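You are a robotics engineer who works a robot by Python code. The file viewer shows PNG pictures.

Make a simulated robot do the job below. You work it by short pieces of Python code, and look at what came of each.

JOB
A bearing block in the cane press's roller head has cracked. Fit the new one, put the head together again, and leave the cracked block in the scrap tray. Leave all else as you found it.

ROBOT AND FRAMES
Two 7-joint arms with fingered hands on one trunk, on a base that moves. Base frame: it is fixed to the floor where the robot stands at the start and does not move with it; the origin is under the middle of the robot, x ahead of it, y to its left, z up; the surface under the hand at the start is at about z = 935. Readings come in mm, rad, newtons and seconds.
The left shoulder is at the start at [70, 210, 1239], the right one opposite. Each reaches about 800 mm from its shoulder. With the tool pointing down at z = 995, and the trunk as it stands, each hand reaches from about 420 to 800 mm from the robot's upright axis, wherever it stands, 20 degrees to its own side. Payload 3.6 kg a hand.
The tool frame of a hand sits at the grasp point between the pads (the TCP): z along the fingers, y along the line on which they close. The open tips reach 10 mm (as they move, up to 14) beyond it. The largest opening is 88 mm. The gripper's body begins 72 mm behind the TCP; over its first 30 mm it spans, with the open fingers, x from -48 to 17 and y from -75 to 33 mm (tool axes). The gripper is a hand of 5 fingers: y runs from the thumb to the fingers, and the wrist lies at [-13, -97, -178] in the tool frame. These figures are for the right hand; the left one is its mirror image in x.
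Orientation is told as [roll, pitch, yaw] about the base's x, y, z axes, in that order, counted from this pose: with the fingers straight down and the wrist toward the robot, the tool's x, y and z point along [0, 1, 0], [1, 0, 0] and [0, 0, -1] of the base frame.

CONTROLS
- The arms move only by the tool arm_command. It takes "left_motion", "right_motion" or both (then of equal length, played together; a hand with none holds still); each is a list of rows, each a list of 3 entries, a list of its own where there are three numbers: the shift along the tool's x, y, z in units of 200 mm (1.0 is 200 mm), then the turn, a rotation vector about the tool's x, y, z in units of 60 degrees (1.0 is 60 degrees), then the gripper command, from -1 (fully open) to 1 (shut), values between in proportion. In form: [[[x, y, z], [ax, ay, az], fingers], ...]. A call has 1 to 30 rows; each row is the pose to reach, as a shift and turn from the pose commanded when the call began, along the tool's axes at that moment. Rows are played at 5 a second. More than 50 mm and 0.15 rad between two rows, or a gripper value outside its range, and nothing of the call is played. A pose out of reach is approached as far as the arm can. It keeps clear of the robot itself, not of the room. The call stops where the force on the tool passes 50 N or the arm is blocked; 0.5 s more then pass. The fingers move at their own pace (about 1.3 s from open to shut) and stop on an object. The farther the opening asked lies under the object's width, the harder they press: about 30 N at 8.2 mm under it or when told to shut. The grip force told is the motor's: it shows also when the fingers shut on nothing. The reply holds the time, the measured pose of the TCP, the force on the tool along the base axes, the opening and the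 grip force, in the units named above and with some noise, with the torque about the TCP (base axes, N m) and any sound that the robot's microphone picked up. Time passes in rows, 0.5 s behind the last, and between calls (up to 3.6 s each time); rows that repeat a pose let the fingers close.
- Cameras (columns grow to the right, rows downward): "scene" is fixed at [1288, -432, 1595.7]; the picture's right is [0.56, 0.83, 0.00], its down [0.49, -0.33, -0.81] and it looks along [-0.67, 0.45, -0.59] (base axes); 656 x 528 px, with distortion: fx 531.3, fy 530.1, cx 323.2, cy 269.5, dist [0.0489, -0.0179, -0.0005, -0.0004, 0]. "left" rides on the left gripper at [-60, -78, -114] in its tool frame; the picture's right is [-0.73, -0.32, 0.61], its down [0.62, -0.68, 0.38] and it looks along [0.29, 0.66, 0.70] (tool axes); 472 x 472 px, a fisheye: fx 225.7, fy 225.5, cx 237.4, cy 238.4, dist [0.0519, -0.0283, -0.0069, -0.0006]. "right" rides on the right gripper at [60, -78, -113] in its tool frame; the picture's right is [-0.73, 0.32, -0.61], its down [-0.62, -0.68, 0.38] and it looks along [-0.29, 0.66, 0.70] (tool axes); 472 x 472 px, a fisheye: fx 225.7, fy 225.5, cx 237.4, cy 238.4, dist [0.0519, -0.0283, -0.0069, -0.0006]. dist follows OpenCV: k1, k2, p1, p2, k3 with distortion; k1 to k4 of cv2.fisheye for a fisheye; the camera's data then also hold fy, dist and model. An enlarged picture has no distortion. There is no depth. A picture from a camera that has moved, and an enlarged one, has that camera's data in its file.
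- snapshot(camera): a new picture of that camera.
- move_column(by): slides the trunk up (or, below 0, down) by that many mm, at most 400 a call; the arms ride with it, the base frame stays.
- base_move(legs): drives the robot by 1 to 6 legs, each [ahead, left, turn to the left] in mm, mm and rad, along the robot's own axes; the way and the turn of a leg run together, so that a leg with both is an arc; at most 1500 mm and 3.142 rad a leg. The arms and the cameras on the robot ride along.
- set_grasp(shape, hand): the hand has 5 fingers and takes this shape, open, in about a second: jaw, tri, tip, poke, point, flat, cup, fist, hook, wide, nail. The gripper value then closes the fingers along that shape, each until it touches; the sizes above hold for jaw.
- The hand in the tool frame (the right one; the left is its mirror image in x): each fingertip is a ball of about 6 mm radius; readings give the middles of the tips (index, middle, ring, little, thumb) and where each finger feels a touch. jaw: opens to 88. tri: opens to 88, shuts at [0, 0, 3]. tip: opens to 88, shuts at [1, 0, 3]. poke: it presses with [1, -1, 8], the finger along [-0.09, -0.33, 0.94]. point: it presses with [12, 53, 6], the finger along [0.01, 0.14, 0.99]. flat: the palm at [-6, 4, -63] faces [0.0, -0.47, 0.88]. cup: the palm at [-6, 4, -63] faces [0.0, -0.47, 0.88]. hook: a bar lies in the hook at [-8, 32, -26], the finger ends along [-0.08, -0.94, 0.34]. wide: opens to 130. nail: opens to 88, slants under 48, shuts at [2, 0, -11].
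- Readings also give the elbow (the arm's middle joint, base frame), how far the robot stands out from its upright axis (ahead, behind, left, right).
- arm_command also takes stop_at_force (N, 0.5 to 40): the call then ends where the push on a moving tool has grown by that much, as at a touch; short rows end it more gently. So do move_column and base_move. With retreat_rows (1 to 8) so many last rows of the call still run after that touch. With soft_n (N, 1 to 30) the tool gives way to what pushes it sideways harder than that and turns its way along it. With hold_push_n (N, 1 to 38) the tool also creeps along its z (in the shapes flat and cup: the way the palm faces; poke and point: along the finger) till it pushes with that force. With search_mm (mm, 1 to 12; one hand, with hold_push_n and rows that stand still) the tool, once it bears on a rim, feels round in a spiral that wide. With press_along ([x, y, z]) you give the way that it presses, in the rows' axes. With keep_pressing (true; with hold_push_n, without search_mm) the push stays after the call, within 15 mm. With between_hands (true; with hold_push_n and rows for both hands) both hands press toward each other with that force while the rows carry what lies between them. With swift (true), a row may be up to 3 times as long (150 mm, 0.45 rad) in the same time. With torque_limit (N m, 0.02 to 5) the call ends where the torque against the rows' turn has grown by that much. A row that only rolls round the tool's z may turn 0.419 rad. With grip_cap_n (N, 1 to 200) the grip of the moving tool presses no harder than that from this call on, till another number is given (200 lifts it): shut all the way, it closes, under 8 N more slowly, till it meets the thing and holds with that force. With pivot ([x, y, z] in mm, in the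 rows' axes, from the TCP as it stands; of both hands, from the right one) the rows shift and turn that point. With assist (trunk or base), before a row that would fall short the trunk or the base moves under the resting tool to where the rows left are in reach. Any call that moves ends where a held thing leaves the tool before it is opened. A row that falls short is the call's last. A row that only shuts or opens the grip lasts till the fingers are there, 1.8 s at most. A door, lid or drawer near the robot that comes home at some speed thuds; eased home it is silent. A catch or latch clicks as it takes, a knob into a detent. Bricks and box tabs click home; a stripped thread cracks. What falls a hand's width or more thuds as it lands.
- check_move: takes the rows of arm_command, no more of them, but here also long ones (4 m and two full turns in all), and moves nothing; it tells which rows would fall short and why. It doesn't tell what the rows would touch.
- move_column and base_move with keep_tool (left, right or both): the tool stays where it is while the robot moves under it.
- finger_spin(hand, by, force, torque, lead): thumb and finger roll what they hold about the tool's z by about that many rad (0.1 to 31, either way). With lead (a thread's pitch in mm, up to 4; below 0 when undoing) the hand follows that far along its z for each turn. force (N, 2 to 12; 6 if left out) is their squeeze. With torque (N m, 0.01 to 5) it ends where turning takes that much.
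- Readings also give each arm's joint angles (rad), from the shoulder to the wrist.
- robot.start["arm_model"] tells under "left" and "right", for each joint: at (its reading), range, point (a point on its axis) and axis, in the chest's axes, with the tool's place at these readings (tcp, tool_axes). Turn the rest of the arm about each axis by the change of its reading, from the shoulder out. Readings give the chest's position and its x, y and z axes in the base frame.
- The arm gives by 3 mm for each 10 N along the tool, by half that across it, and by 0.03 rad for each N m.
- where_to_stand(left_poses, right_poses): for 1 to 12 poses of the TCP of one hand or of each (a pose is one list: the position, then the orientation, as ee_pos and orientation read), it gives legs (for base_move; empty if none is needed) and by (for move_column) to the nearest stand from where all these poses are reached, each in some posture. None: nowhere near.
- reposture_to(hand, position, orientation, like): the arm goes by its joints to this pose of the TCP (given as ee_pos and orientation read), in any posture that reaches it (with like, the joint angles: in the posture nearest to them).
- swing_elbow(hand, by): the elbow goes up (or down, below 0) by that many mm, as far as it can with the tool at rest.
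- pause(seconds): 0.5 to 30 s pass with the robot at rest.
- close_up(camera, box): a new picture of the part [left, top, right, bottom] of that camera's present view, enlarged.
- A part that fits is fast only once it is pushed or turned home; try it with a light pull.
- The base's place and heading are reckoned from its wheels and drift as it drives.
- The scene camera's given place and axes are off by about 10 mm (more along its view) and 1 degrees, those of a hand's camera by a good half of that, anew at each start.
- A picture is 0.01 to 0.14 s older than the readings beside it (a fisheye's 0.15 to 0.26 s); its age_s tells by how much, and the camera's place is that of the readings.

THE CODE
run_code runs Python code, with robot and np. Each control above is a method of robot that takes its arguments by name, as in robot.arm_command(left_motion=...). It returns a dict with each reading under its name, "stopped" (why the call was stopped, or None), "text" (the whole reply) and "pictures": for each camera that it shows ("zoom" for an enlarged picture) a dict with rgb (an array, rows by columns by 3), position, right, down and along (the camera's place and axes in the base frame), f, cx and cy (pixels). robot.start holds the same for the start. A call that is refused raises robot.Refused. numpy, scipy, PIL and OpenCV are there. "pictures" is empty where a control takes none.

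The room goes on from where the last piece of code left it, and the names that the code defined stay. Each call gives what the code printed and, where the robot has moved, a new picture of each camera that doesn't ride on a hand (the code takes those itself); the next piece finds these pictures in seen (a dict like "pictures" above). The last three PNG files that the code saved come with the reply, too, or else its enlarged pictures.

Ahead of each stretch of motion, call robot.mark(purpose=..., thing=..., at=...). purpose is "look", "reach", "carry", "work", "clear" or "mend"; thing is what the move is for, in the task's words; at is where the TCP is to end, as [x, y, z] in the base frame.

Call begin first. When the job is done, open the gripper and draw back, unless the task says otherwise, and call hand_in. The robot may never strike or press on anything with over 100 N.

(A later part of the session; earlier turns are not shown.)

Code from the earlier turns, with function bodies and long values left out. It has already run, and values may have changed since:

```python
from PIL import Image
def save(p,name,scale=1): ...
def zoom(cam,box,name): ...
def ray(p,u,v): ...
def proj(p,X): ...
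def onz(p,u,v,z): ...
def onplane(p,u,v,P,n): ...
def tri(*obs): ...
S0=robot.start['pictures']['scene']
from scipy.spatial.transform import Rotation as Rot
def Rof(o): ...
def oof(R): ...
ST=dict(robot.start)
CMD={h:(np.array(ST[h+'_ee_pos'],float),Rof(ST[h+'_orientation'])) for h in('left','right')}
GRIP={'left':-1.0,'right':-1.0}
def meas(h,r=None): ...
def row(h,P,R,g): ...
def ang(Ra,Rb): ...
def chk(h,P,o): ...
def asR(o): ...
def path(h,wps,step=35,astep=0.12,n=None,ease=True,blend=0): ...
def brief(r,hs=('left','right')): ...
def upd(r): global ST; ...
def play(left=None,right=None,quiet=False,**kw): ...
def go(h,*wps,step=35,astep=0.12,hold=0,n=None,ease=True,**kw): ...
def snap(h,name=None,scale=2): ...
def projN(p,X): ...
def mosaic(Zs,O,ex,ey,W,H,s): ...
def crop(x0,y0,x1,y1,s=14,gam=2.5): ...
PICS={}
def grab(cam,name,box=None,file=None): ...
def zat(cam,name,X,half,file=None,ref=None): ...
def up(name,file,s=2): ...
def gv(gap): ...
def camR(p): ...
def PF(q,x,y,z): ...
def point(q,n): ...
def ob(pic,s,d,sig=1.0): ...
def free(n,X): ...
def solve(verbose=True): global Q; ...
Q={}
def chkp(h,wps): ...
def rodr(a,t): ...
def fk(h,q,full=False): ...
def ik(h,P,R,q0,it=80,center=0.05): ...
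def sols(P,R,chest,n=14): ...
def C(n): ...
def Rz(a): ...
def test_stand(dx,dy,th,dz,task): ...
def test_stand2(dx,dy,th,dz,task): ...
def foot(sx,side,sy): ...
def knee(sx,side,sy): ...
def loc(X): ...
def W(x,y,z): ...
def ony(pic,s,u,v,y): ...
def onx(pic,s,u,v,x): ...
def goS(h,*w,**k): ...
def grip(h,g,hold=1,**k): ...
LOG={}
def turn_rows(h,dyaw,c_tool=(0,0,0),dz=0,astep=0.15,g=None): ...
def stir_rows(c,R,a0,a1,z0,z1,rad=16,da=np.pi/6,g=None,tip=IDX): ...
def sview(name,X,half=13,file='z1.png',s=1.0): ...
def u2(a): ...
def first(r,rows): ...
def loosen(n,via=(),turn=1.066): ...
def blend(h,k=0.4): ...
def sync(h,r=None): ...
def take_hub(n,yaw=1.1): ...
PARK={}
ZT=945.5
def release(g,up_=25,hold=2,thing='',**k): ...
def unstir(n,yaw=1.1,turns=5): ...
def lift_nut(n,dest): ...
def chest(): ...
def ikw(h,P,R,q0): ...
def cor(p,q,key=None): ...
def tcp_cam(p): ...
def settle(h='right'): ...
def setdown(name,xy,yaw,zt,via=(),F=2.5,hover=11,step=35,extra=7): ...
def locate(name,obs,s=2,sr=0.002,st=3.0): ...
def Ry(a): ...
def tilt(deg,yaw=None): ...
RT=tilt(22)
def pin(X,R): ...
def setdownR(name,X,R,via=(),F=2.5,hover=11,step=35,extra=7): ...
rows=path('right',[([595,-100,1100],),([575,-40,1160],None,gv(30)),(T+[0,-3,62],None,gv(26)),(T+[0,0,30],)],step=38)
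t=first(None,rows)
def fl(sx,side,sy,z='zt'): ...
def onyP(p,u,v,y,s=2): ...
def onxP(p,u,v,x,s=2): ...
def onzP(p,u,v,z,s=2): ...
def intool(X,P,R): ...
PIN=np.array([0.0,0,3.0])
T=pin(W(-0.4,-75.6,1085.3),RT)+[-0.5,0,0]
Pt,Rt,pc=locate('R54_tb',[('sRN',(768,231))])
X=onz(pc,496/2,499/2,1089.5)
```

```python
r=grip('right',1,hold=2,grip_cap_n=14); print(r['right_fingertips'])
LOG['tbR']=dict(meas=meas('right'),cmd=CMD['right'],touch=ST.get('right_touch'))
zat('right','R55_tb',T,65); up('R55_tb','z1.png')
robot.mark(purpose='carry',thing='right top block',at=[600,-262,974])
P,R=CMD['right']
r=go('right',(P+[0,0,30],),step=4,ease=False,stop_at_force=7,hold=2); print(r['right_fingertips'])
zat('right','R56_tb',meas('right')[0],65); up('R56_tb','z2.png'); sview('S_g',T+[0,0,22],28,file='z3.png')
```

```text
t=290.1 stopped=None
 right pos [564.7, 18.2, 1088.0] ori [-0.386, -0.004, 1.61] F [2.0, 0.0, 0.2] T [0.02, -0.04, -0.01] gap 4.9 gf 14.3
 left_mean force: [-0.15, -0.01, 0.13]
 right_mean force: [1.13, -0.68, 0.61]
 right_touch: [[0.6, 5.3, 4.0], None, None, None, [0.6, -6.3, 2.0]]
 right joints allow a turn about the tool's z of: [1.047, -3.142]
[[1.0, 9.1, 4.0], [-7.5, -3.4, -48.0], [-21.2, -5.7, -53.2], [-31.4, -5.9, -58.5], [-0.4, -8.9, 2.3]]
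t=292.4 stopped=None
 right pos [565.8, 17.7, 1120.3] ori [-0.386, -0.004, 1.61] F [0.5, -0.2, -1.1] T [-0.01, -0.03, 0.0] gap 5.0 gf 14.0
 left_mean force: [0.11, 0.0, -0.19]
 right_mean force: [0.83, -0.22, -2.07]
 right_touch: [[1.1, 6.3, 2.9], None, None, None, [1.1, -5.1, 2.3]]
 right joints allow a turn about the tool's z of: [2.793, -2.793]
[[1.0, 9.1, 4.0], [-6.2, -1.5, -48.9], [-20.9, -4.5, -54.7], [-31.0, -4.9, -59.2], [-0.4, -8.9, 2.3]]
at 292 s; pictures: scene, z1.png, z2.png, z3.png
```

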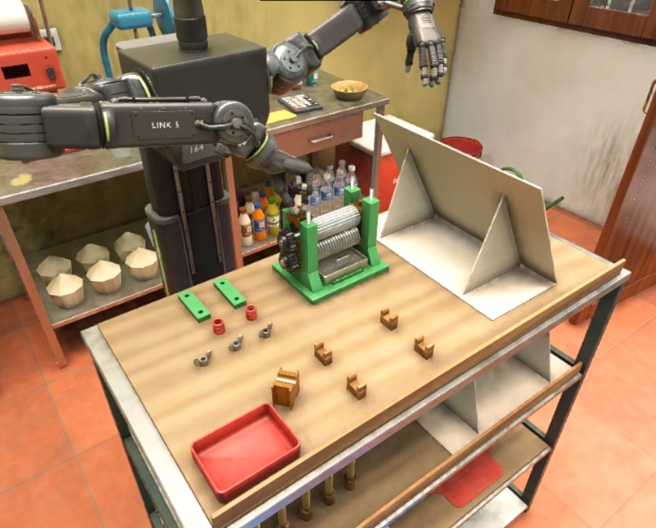

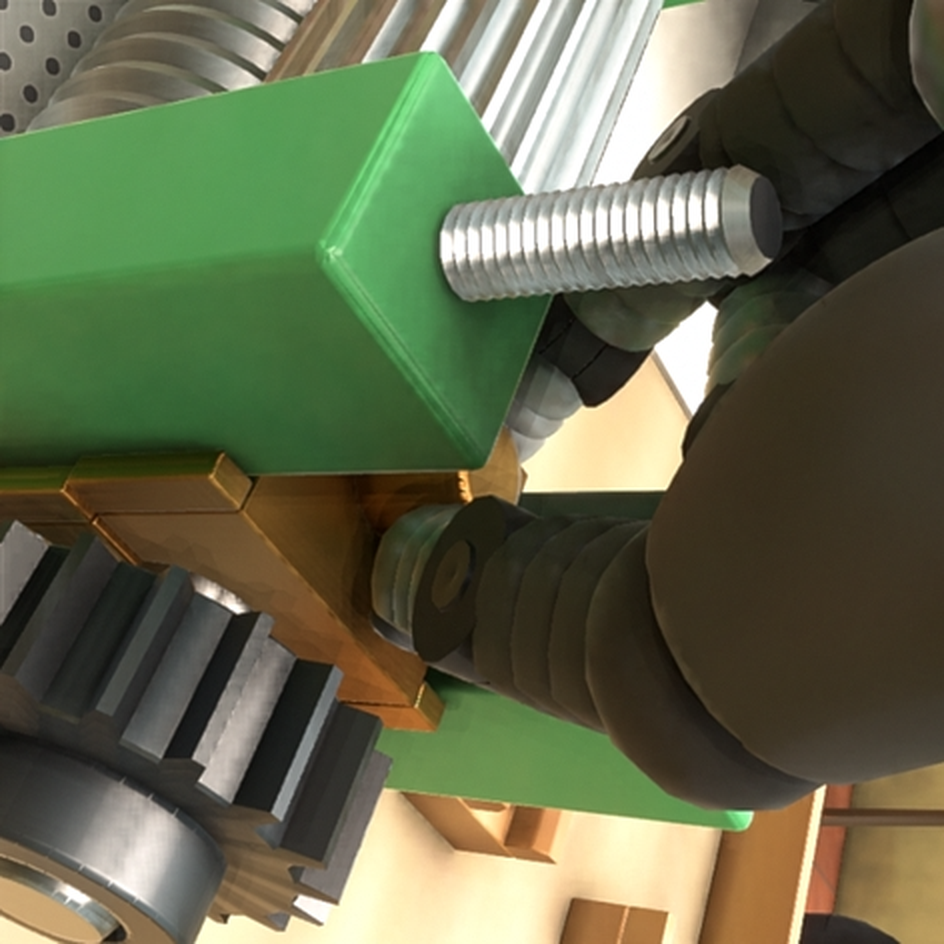

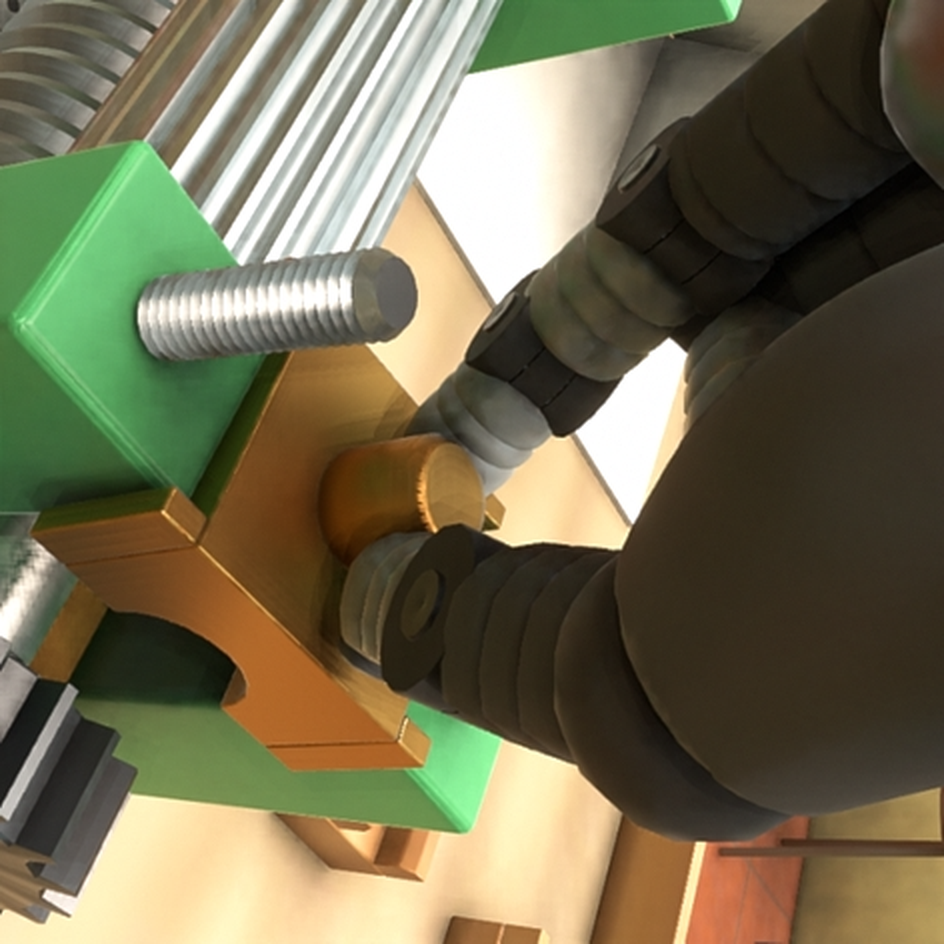

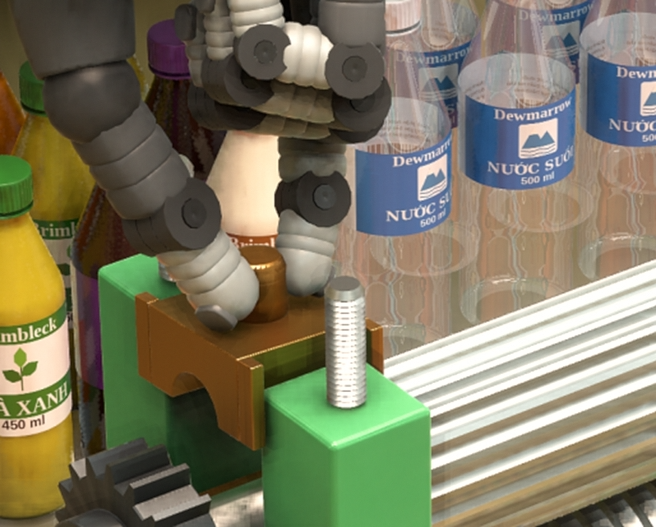

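```python
P,R=CMD['right']
r=go('right',(P+[0,0,18],),step=4,ease=False,stop_at_force=7); print(r['right_fingertips'])
zat('right','R57_tb',meas('right')[0]+[0,0,-10],65); up('R57_tb','z2.png'); sview('S_g',T+[0,0,32],28,file='z3.png')
```

```text
t=293.9 stopped=None
 right pos [563.2, 18.9, 1135.7] ori [-0.386, -0.004, 1.61] F [0.9, 0.7, -2.2] T [-0.01, 0.0, -0.02] gap 5.0 gf 14.1
 right_touch: [[1.4, 6.1, 2.4], None, None, None, [1.0, -4.6, 1.7]]
 right joints allow a turn about the tool's z of: [2.967, -2.793]
[[1.0, 9.1, 4.0], [-6.2, -1.5, -48.9], [-20.9, -4.5, -54.7], [-31.0, -4.9, -59.2], [-0.4, -8.9, 2.3]]
at 294 s; pictures: scene, z2.png, z3.png
```

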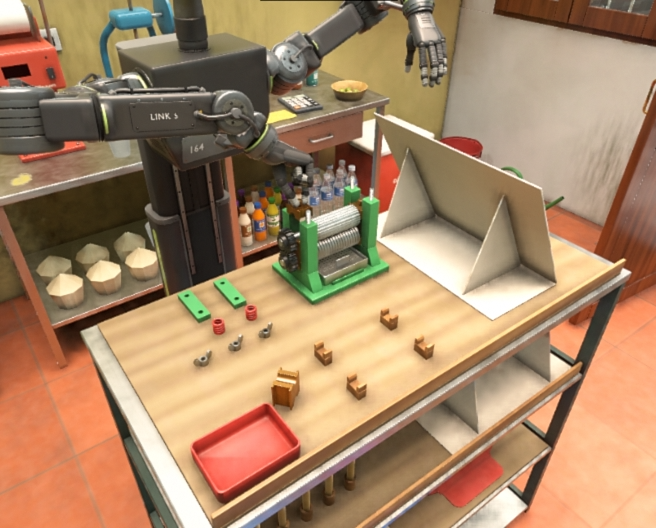

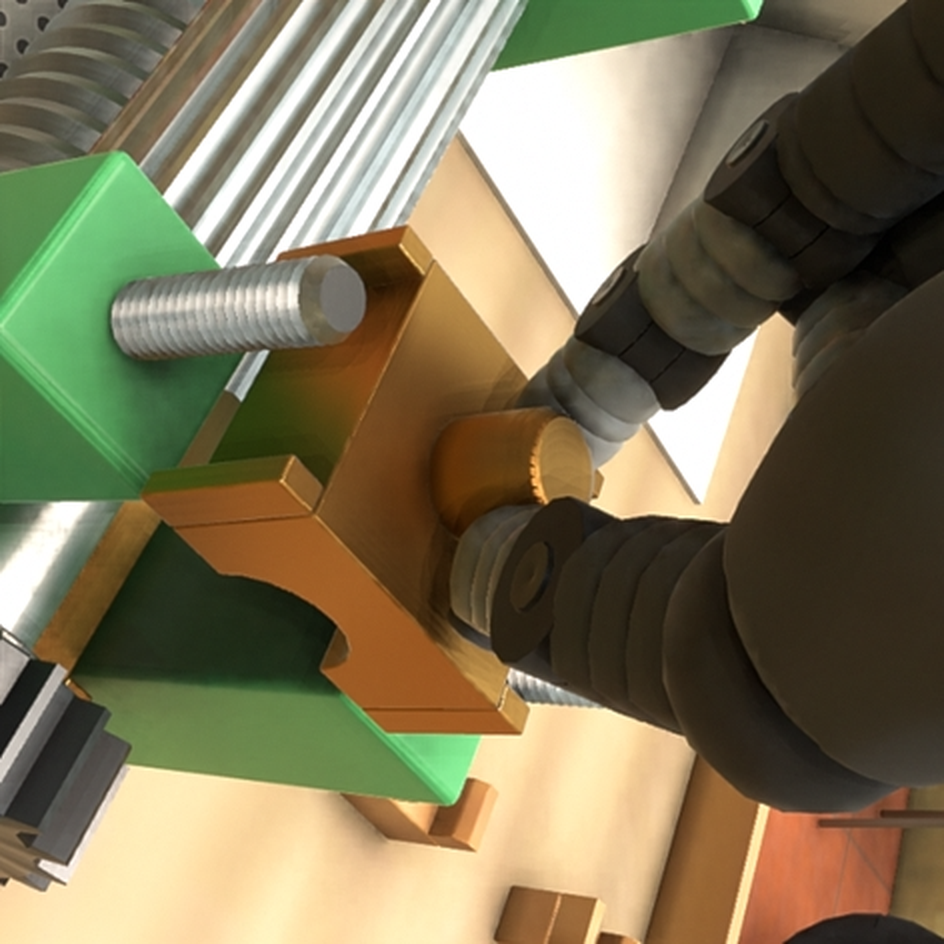

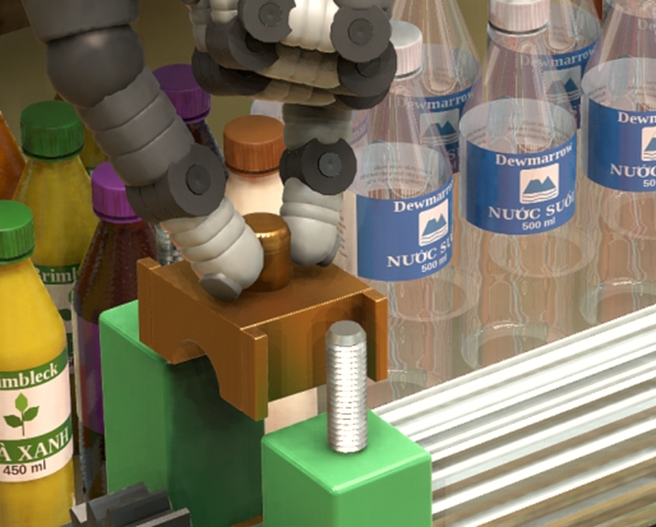

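```python
P,R=CMD['right']
r=setdownR('tbR',[598,-268,972.5],RT,via=[(P+[0,0,28],),([580,-70,1150],),([596,-250,1070],)],F=2.5,step=30)
assert r['stopped'] and r['right_touch'][0]
release(gv(26),30,thing='right top block')
zat('right','R58_tbR',[599,-268,ZT+18],55); up('R58_tbR','z3.png')
T=pin(W(0,74.6,1085.3),RT)
robot.mark(purpose='reach',thing='left top block',at=T.tolist())
rows=path('right',[([590,-190,1110],),([575,-50,1175],None,gv(22)),(T+[0,-25,85],None,gv(17)),(T+[0,0,58],None,gv(15)),(T+[0,0,14],)],step=38)
t=first(None,rows); assert 'every row' in t,t
r=play(right=rows+rows[-1:]); print(settle(),r['right_joint angles'])
zat('right','R59_tb',T,65); up('R59_tb','z2.png')
print(2*proj(C('R59_tb'),point(Q,'sLN')))
```

```text
t=296.5 stopped=stopped in row 11 (right hand): the held thing left the tool; the commanded pose is now the measured one
 right pos [589.8, -156.6, 1108.5] ori [-0.386, -0.005, 1.61] F [-0.6, 0.2, 0.3] T [-0.04, 0.01, -0.01] gap 0.0 gf 12.0
 right joints allow a turn about the tool's z of: [1.222, -2.793]
 heard: thud
 stopped in row 11 (right hand): the held thing left the tool; the commanded pose is now the measured one
t=310.9 stopped=None
 right pos [598.0, -267.0, 968.2] ori [-0.38, -0.003, 1.603] F [-0.3, -0.6, -0.4] T [0.03, -0.02, -0.01] gap 0.0 gf 13.4
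 right joints allow a turn about the tool's z of: [0.524, -2.793]
cam tcp [ 597.77 -268.06  966.58]
Traceback (most recent call last):
  File "code85", line 4, in <module>
    assert r['stopped'] and r['right_touch'][0]
           ^^^^^^^^^^^^^^^^^^^^^^^^^^^^^^^^^^^^
AssertionError
at 311 s; pictures: scene
```

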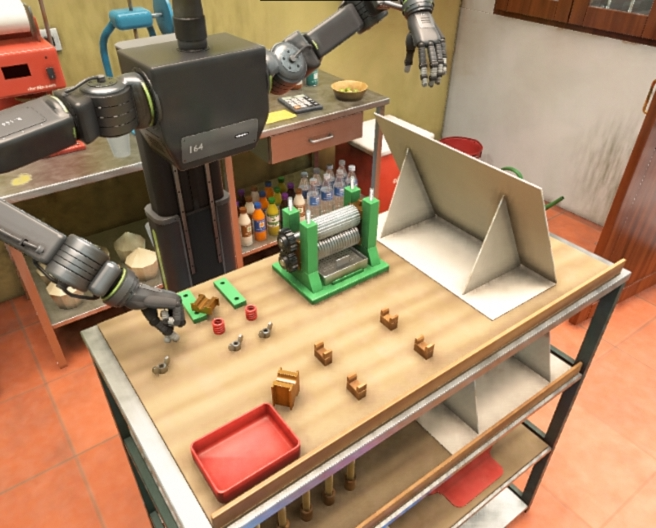

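```python
print(ST['right_fingertips'])
grab('scene','S_h',[130,265,290,390],'z1.png')
grab('scene','S_i',[175,283,235,331],'z2.png')
grab('right','R60',file='z3.png');
```

```text
[[2.6, -8.3, -1.3], [-7.1, -0.5, -49.2], [-20.7, -3.0, -55.1], [-31.1, -4.1, -59.2], [-5.3, 5.2, -1.7]]
at 311 s; pictures: z1.png, z2.png, z3.png
```

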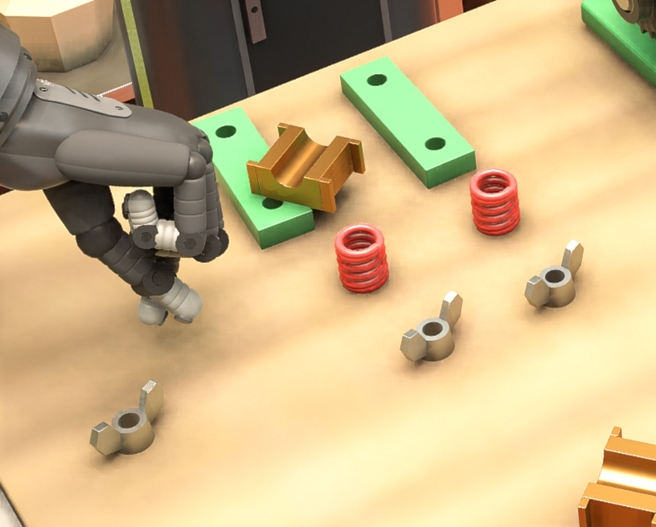

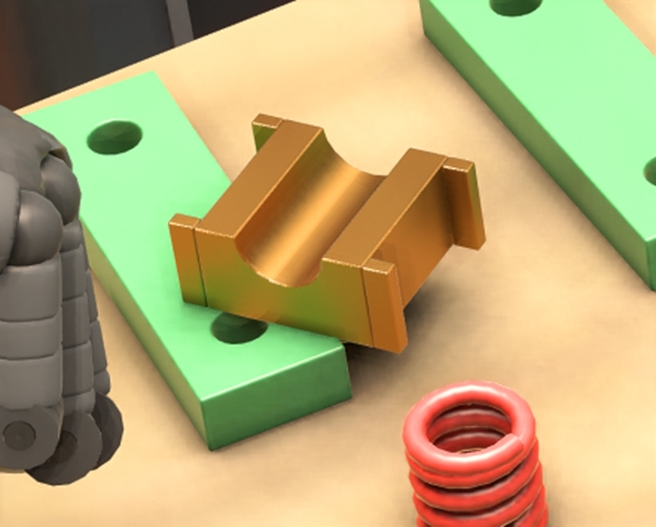

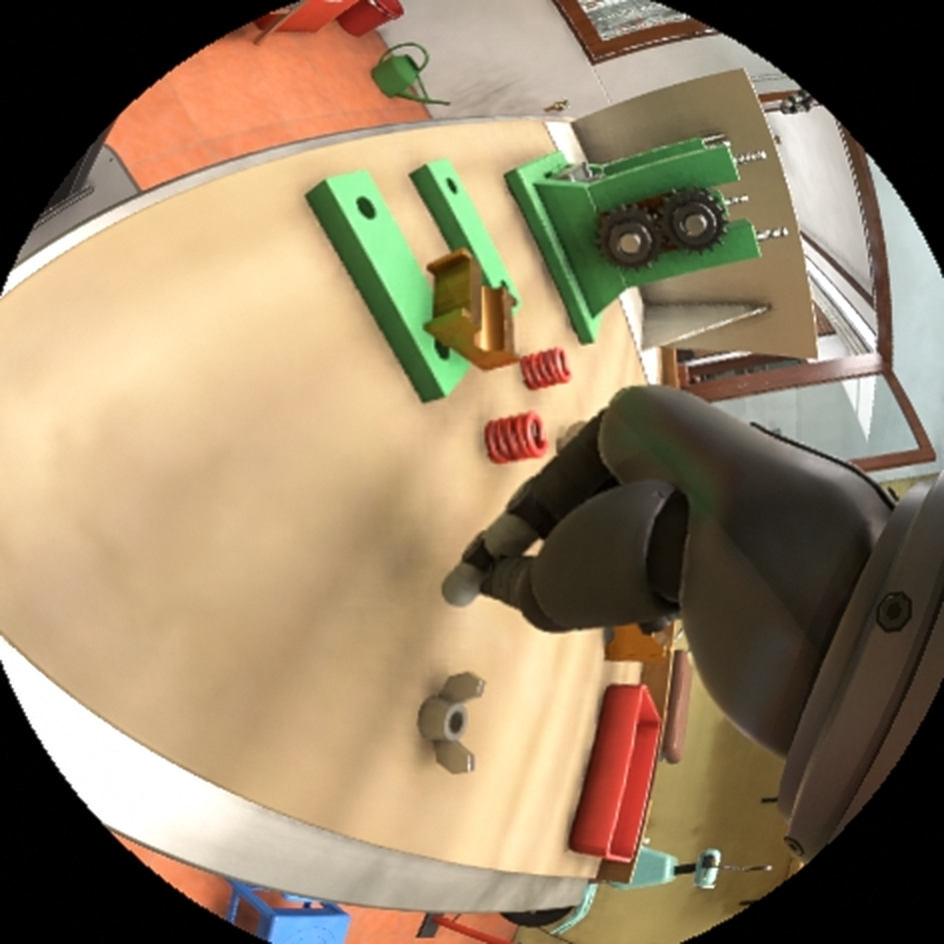

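```python
from scipy.ndimage import gaussian_filter1d
def spath(h,wps,v=30,w=0.12,ramp=3,sm=1.0):
    """smooth path: rounded corners, eased start and end; v mm per row"""
    k=6; fine=path(h,wps,step=v/k,astep=w/k,ease=False); fine=[(CMD[h][0],CMD[h][1],GRIP[h])]+fine
    P=np.array([f[0] for f in fine]); q=Rot.from_matrix([f[1] for f in fine]).as_quat(); g=np.array([f[2] for f in fine])
    for i in range(1,len(q)):
        if q[i]@q[i-1]<0: q[i]*=-1
    A=np.c_[P,q,g]; m=min(len(A)-1,int(4*sm*k))
    B=np.r_[2*A[0]-A[m:0:-1],A,2*A[-1]-A[-2:-m-2:-1]]
    A=gaussian_filter1d(B,sm*k*0.6,axis=0)[m:m+len(A)]
    N=(len(A)-1)/k; n=int(np.ceil(N+min(ramp,N))); rp=min(ramp,n/2); t=np.linspace(0,n,n*20+1)
    vel=np.minimum(1,np.minimum(t,n-t)/rp); vel=0.5-0.5*np.cos(np.pi*vel); s=np.cumsum(vel); s=s/s[-1]*(len(A)-1)
    out=[]
    for i in range(1,n+1):
        a=np.array([np.interp(s[i*20],np.arange(len(A)),A[:,j]) for j in range(8)])
        out.append((a[:3],Rot.from_quat(a[3:7]).as_matrix(),float(np.clip(a[7],-1,1))))
    out[-1]=fine[-1]; return out
def reach_ok(h,rows):
    idx=np.unique(np.linspace(0,len(rows)-1,min(30,len(rows))).round().astype(int))
    t=robot.check_move(**{h+'_motion':[row(h,*rows[i]) for i in idx]})['text'].split('\n')[0]; assert 'every row' in t,t
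def fly(*wps,h='right',v=32,w=0.12,hold=1,ramp=3,sm=1.0,**kw):
    rows=spath(h,wps,v,w,ramp,sm); reach_ok(h,rows)
    r=play(**{h:rows+rows[-1:]*hold},**kw); assert not r['stopped'],r['stopped']; return r
def lower(name,T,R,F=2.5,extra=7,step=3):
    settle(); r=go('right',(np.array(T,float)+[0,0,-extra],R),step=step,ease=False,stop_at_force=F)
    Pc=tcp_cam(robot.snapshot(camera='right')['pictures']['right'])[0]
    PARK[name]=dict(pose=meas('right'),cam=Pc,gap=r['right_finger_gap']); print('cam tcp',Pc); return r
T=pin(W(0,74.6,1085.3),RT)
robot.mark(purpose='reach',thing='left top block',at=T.tolist())
P,R=CMD['right']
r=fly((P+[0,0,60],RT,gv(30)),([590,-200,1130],None,gv(30)),([575,-50,1180],None,gv(22)),(T+[0,-20,90],None,gv(15)),(T+[0,0,62],None,gv(15)),(T+[0,0,14],),v=38,grip_cap_n=7)
print(settle(),r['right_fingertips'])
zat('right','R61_tb',T,65); up('R61_tb','z2.png')
print(2*proj(C('R61_tb'),point(Q,'sLN')))
```

```text
t=316.1 stopped=None
 right pos [560.5, 166.1, 1103.5] ori [-0.384, 0.0, 1.603] F [0.6, -0.3, -0.6] T [0.02, 0.01, -0.03] gap 15.8 gf 0.1
 right joints allow a turn about the tool's z of: [1.745, -1.571]
[ 558.52  164.62 1103.02] [[0.5, 12.8, 3.0], [-6.4, -3.2, -39.6], [-20.2, -6.8, -46.4], [-30.7, -6.9, -51.3], [0.5, -15.3, 2.2]]
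[713.28 239.49]
at 316 s; pictures: scene, z2.png
```

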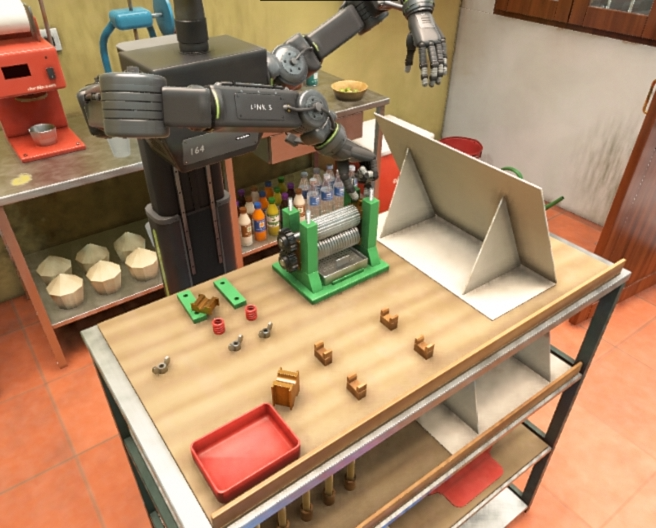

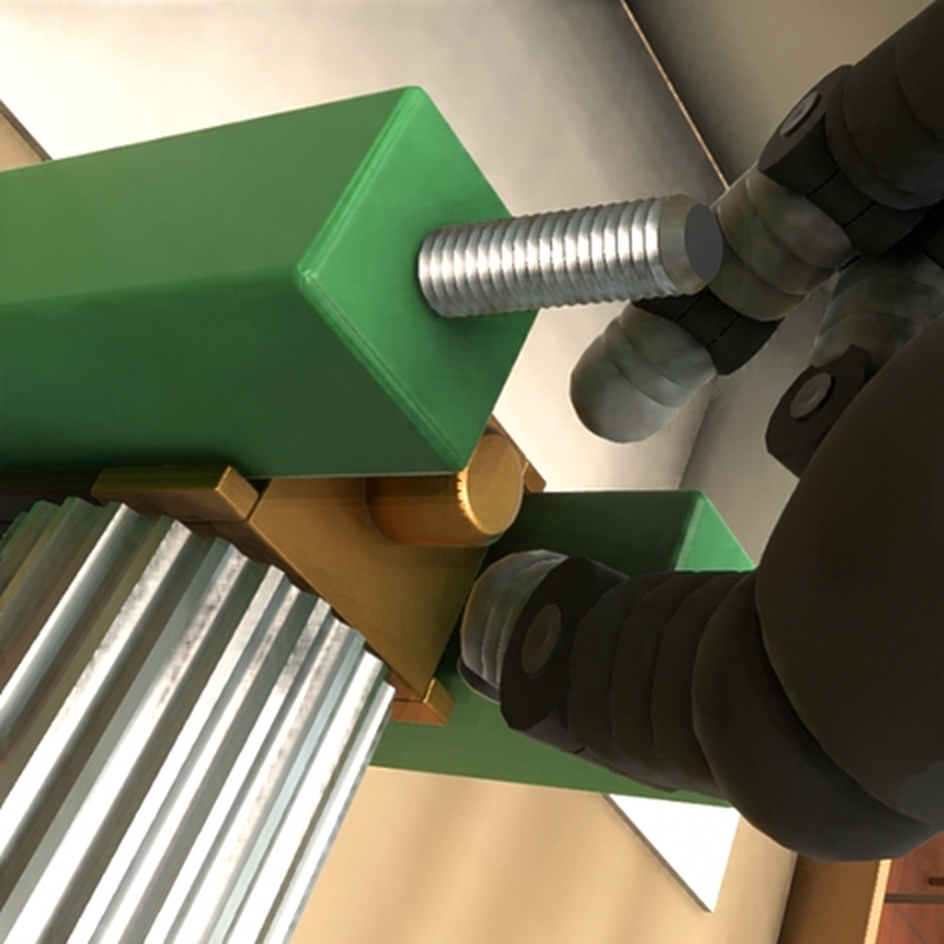

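```python
Pt,Rt,pc=locate('R61_tb',[('sLN',(704,243)),(fl(-1,1,-1),(216,488)),(fl(1,1,-1),(442,724))]); print(Pt,CMD['right'][0])
X=onz(pc,495/2,484/2,1089.5); print('peg',loc(X))
CMD['right']=(Pt,CMD['right'][1])
T=pin(W(0,76.2,1085.3),RT)
r=go('right',(T,RT,gv(14)),step=4,stop_at_force=3,hold=1)
zat('right','R62_tb',T,65); up('R62_tb','z2.png'); print(tcp_cam(PICS['R62_tb'])[0],T)
```

```text
R61_tb shift [0.51 0.63 0.6 ] rot [-0.42 -1.58  0.73] res [-0.6 -0.5 -0.3  0.9  1.1 -0.3]
[ 559.03  165.25 1103.62] [ 559.34  165.47 1102.81]
peg [   0.4   75.2 1089.5]
t=317.6 stopped=None
 right pos [559.8, 168.8, 1089.7] ori [-0.382, 0.002, 1.602] F [0.0, -0.5, 0.5] T [0.03, 0.03, 0.0] gap 15.1 gf 0.1
 right_touch: [None, None, None, None, [1.2, -8.3, 3.5]]
 right joints allow a turn about the tool's z of: [1.745, -1.571]
[ 558.43  167.68 1089.38] [ 559.38  167.6  1088.08]
at 318 s; pictures: scene, z2.png
```

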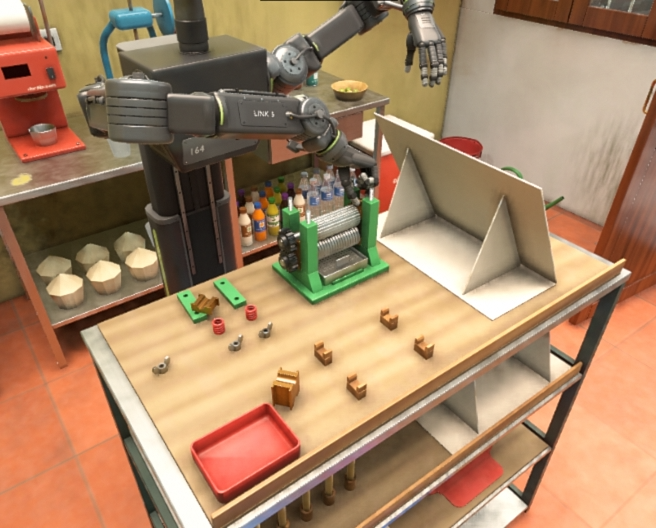

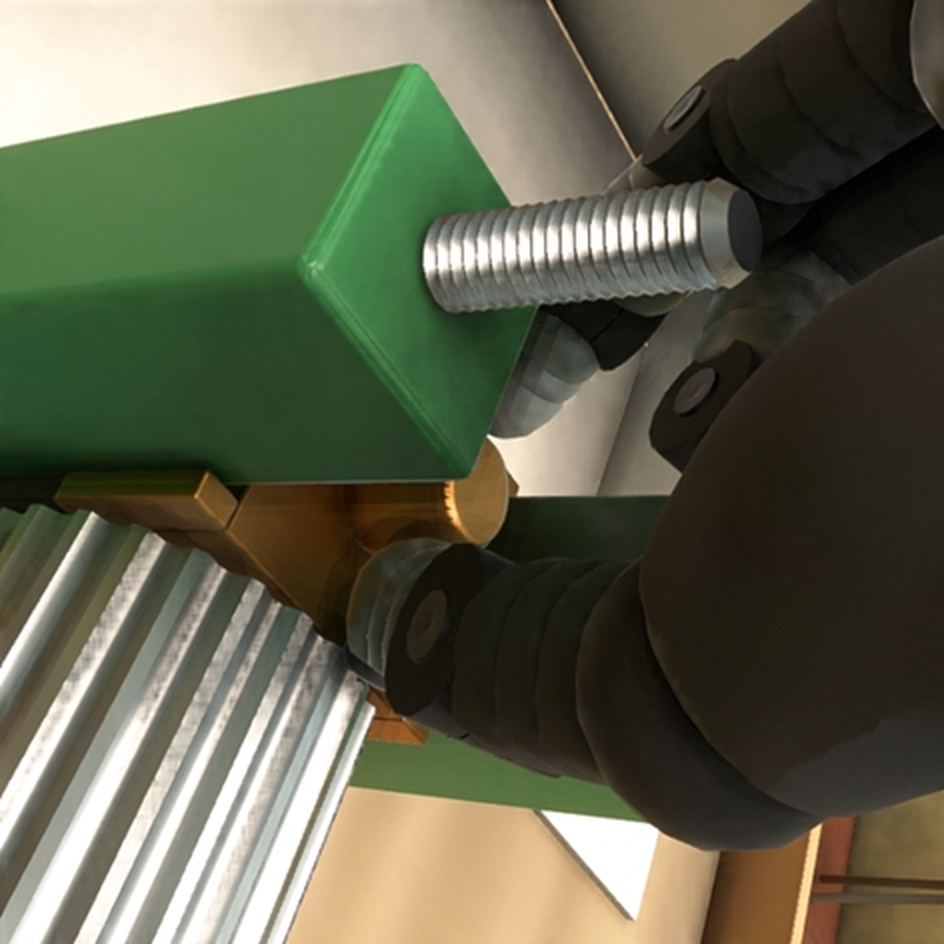

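```python
Pt,Rt,pc=locate('R62_tb',[('sLN',(746,229)),(fl(-1,1,-1),(194,494))]); print(Pt)
X=onz(pc,481/2,487/2,1089.5); print('peg top',loc(X),'axis in tool',intool(np.r_[X[:2],1085.3],Pt,Rt), 'pinch point',loc(Pt+Rt@PIN))
```

```text
R62_tb shift [ 1.11 -0.73  0.32] rot [-0.52 -0.73  0.13] res [-0.3 -0.5  0.3  0.7]
[ 559.53  166.95 1089.7 ]
peg top [   0.1   75.2 1089.5] axis in tool [ 0.62 -0.38  4.5 ] pinch point [   0.1   75.5 1086.9]
at 318 s; pictures: none, as the robot has not moved
```

```python
P,R=CMD['right']
r=go('right',(P+[0,0,-2.0],),n=1,hold=1,quiet=True)
r=grip('right',1,hold=2,grip_cap_n=7); print(r['right_fingertips'])
LOG['tbL']=dict(meas=meas('right'),cmd=CMD['right'],touch=ST.get('right_touch'))
zat('right','R63_tb',T,65); up('R63_tb','z1.png')
robot.mark(purpose='carry',thing='left top block',at=[720,-250,972])
P,R=CMD['right']
r=go('right',(P+[0,0,48],),step=4,ease=False,stop_at_force=5,hold=1); print(r['right_fingertips'])
zat('right','R64_tb',meas('right')[0]+[0,0,-10],65); up('R64_tb','z2.png'); sview('S_g',T+[0,0,32],28,file='z3.png')
```

```text
t=319.5 stopped=None
 right pos [559.3, 167.6, 1087.4] ori [-0.382, 0.002, 1.602] F [1.7, 0.7, 1.0] T [0.04, -0.02, -0.01] gap 13.3 gf 7.2
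 left_mean force: [0.0, 0.0, 0.01]
 right_mean force: [0.0, 0.39, 1.34]
 right_touch: [[1.4, 6.9, 3.6], None, None, None, [1.2, -7.1, 2.2]]
 right joints allow a turn about the tool's z of: [1.745, -1.571]
[[1.9, 8.8, 1.4], [-7.7, -3.8, -45.9], [-21.5, -5.9, -50.6], [-30.2, -7.0, -56.3], [0.4, -11.3, 1.1]]
t=322.5 stopped=None
 right pos [560.5, 168.5, 1134.7] ori [-0.382, 0.002, 1.602] F [0.0, -0.1, -1.4] T [0.02, 0.01, 0.02] gap 13.3 gf 7.0
 right_touch: [[0.6, 5.6, 2.7], None, None, None, [1.5, -5.7, 1.2]]
 right joints allow a turn about the tool's z of: [1.745, -1.396]
[[1.9, 8.8, 1.4], [-6.8, -2.1, -49.1], [-20.7, -3.5, -55.4], [-31.0, -5.0, -59.4], [0.4, -11.3, 1.1]]
at 322 s; pictures: scene, z1.png, z2.png, z3.png
```

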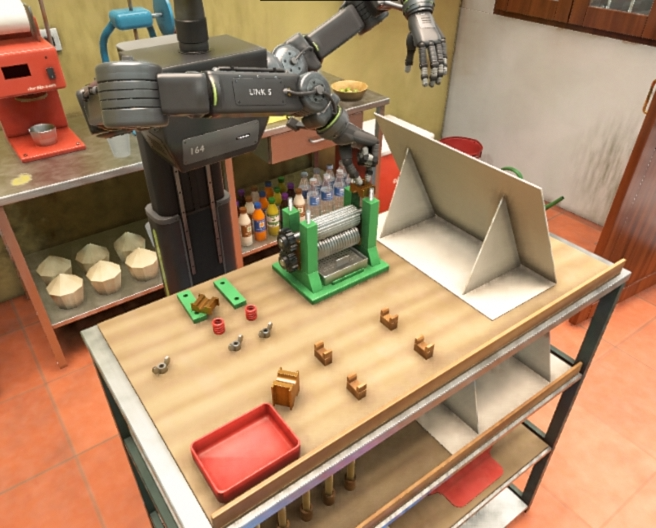

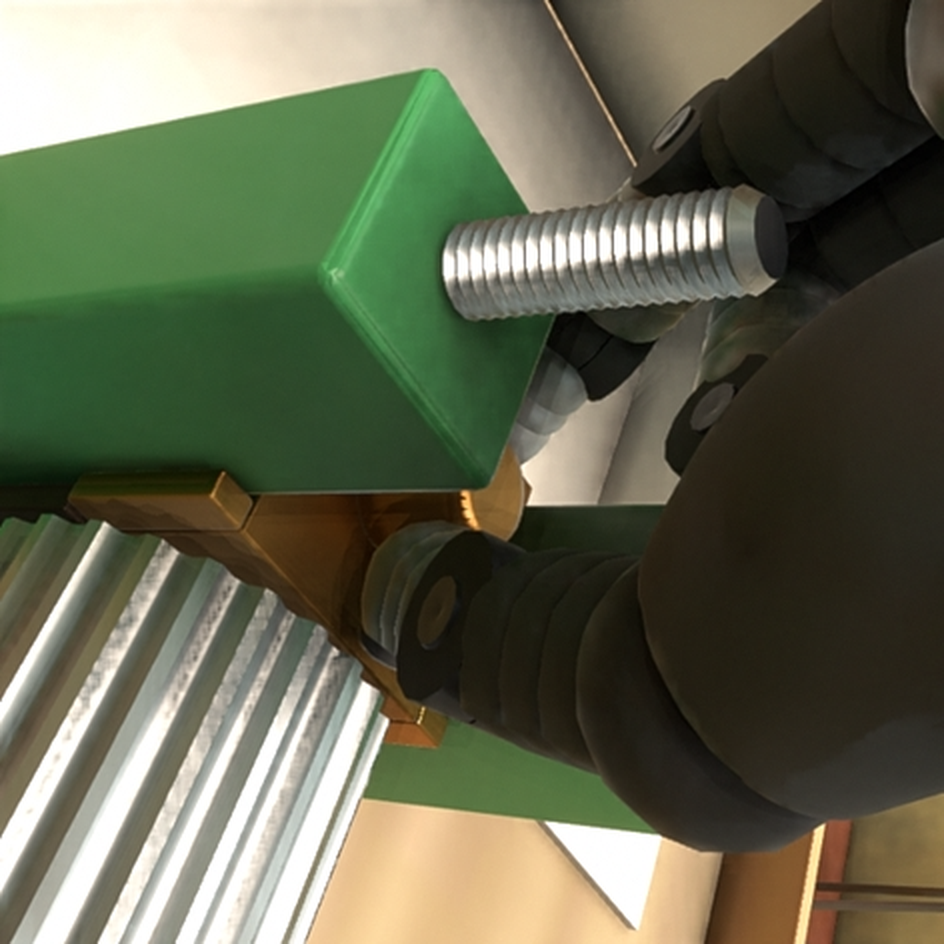

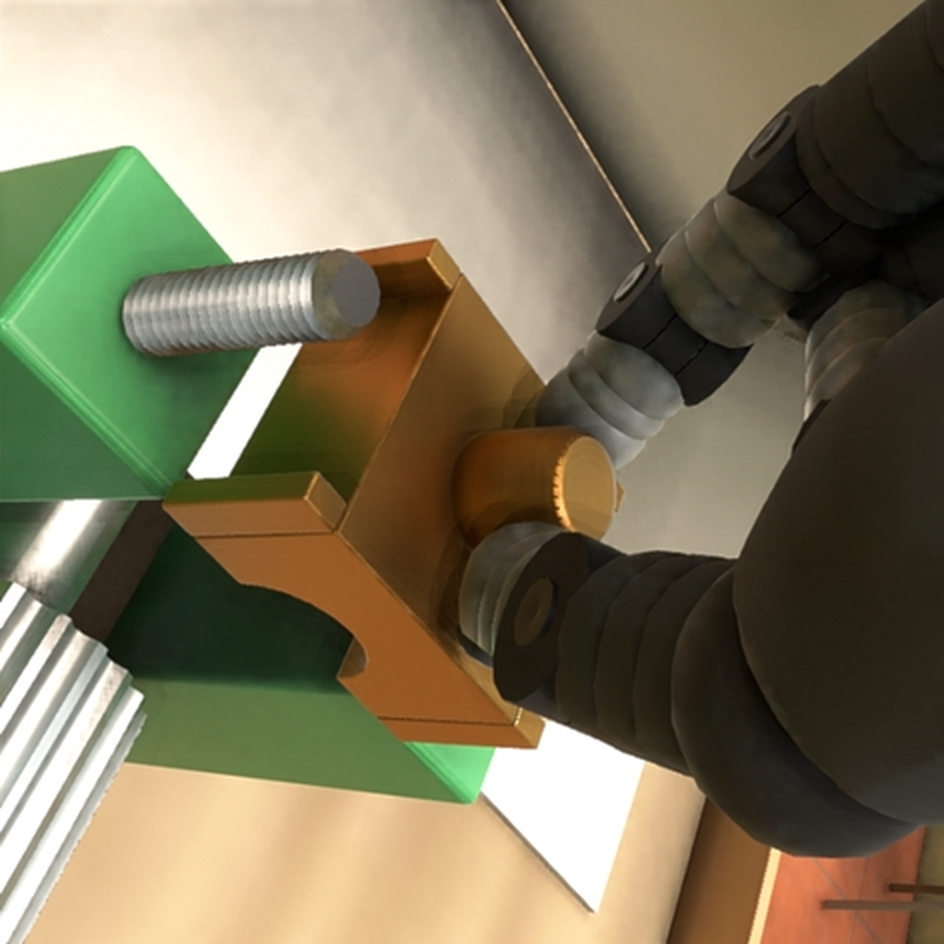

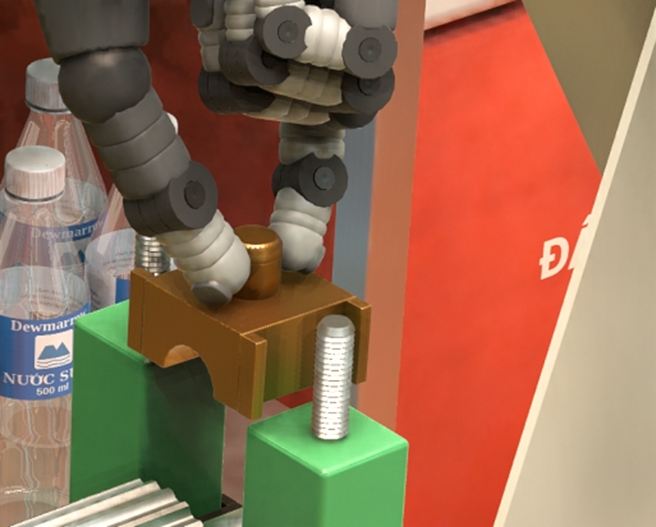

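```python
P,R=CMD['right']
D=np.array([715,-250,971.0])
r=fly((P+[0,0,36],),([640,120,1168],),([700,10,1125],),([714,-110,1035],),([715,-250,1005],),(D+[0,0,10],),v=22,sm=1.3,ramp=4)
assert r['right_touch'][0] and r['right_touch'][4]
r=lower('tbL',D,RT,F=2.2); print(r['right_fingertips'])
zat('right','R65_tb',meas('right')[0]+[0,0,-10],65); up('R65_tb','z2.png')
```

```text
t=330.2 stopped=None
 right pos [716.5, -247.6, 981.5] ori [-0.385, 0.001, 1.607] F [0.3, 0.8, -1.6] T [0.02, -0.01, 0.0] gap 13.3 gf 7.2
 right_touch: [[1.0, 6.8, 1.5], None, None, None, [0.9, -5.4, 1.4]]
 right joints allow a turn about the tool's z of: [0.524, -2.094]
t=331.8 stopped=stopped in row 5 (right hand): the force on the tool changed by as much as was asked; the commanded pose now lies on the row's line, as far along as the tool got
 right pos [716.3, -249.2, 972.2] ori [-0.385, 0.003, 1.607] F [-0.3, 0.0, 0.4] T [0.02, 0.0, 0.0] gap 13.2 gf 7.1
 right_touch: [[0.7, 6.5, 2.0], None, None, None, [1.6, -5.9, 0.6]]
 right joints allow a turn about the tool's z of: [0.524, -2.094]
 stopped in row 5 (right hand): the force on the tool changed by as much as was asked; the commanded pose now lies on the row's line, as far along as the tool got
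cam tcp [ 716.66 -250.46  972.07]
[[1.9, 8.8, 1.4], [-6.8, -2.1, -49.1], [-20.7, -3.5, -55.4], [-31.0, -5.0, -59.4], [0.4, -11.3, 1.1]]
at 332 s; pictures: scene, z2.png
```

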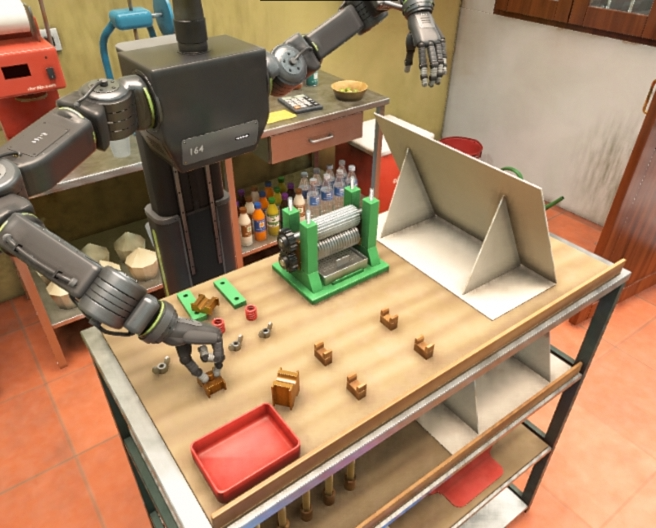

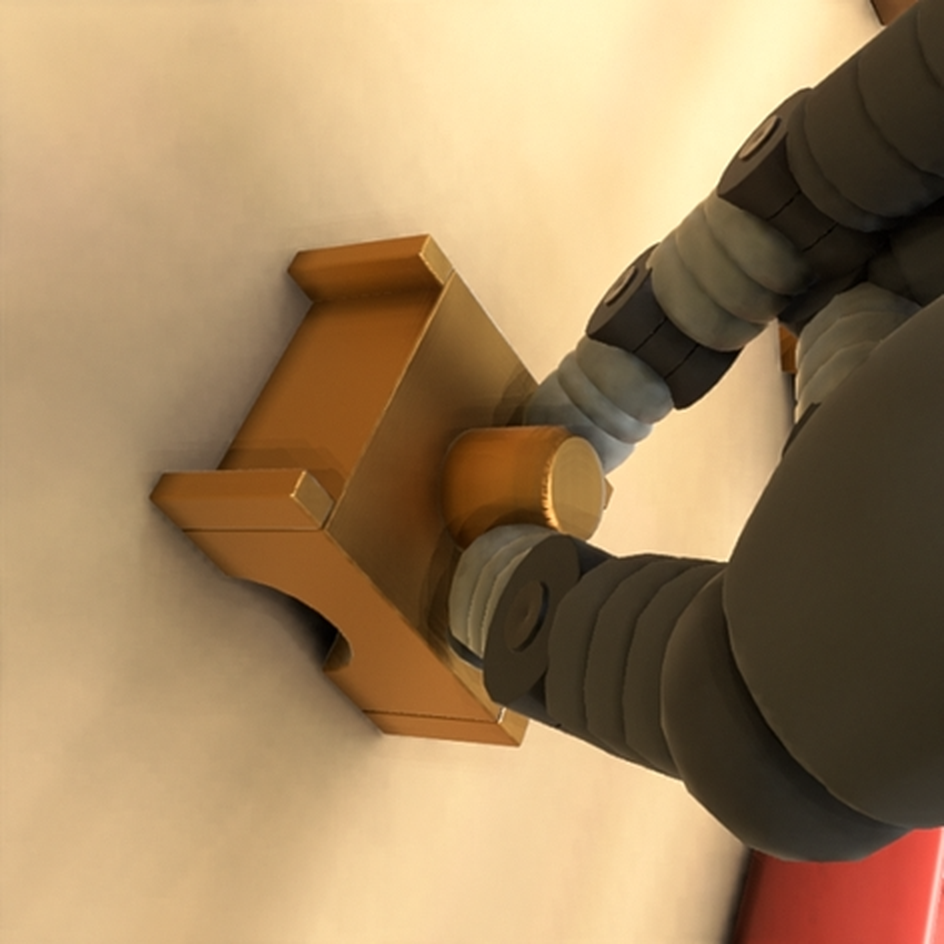

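```python
release(gv(30),25,thing='left top block')
zat('right','R66_tbL',[717,-250,ZT+18],55)
robot.mark(purpose='reach',thing='upper roller',at=[563,86,1060])
r=fly(([712,-225,1060],),([670,-70,1170],[0,0,0.7]),v=38,w=0.14)
p=grab('right','R67',file='z1.png')
zat('right','R67_c1',[758,-68,960],22,ref=p); zat('right','R67_c3',[752,82,960],22,ref=p)
Image.fromarray(np.hstack([PICS['R67_c1']['rgb'],PICS['R67_c3']['rgb']])).resize((1416,708),Image.LANCZOS).save('z2.png')
cS=cor(S0|{'cam':'scene'},Q)
grab('scene','S_c1',[305,338,340,366]); grab('scene','S_c3',[371,304,406,332])
Image.fromarray(np.hstack([PICS['S_c1']['rgb'],PICS['S_c3']['rgb']])).save('z3.png')
```

```text
t=338.4 stopped=None
 right pos [667.9, -72.4, 1171.3] ori [0.004, -0.003, 0.7] F [-0.7, 0.6, 0.3] T [-0.01, -0.01, -0.06] gap 28.9 gf 0.0
 right joints allow a turn about the tool's z of: [1.92, -1.222]
at 338 s; pictures: scene, z1.png, z2.png, z3.png
```

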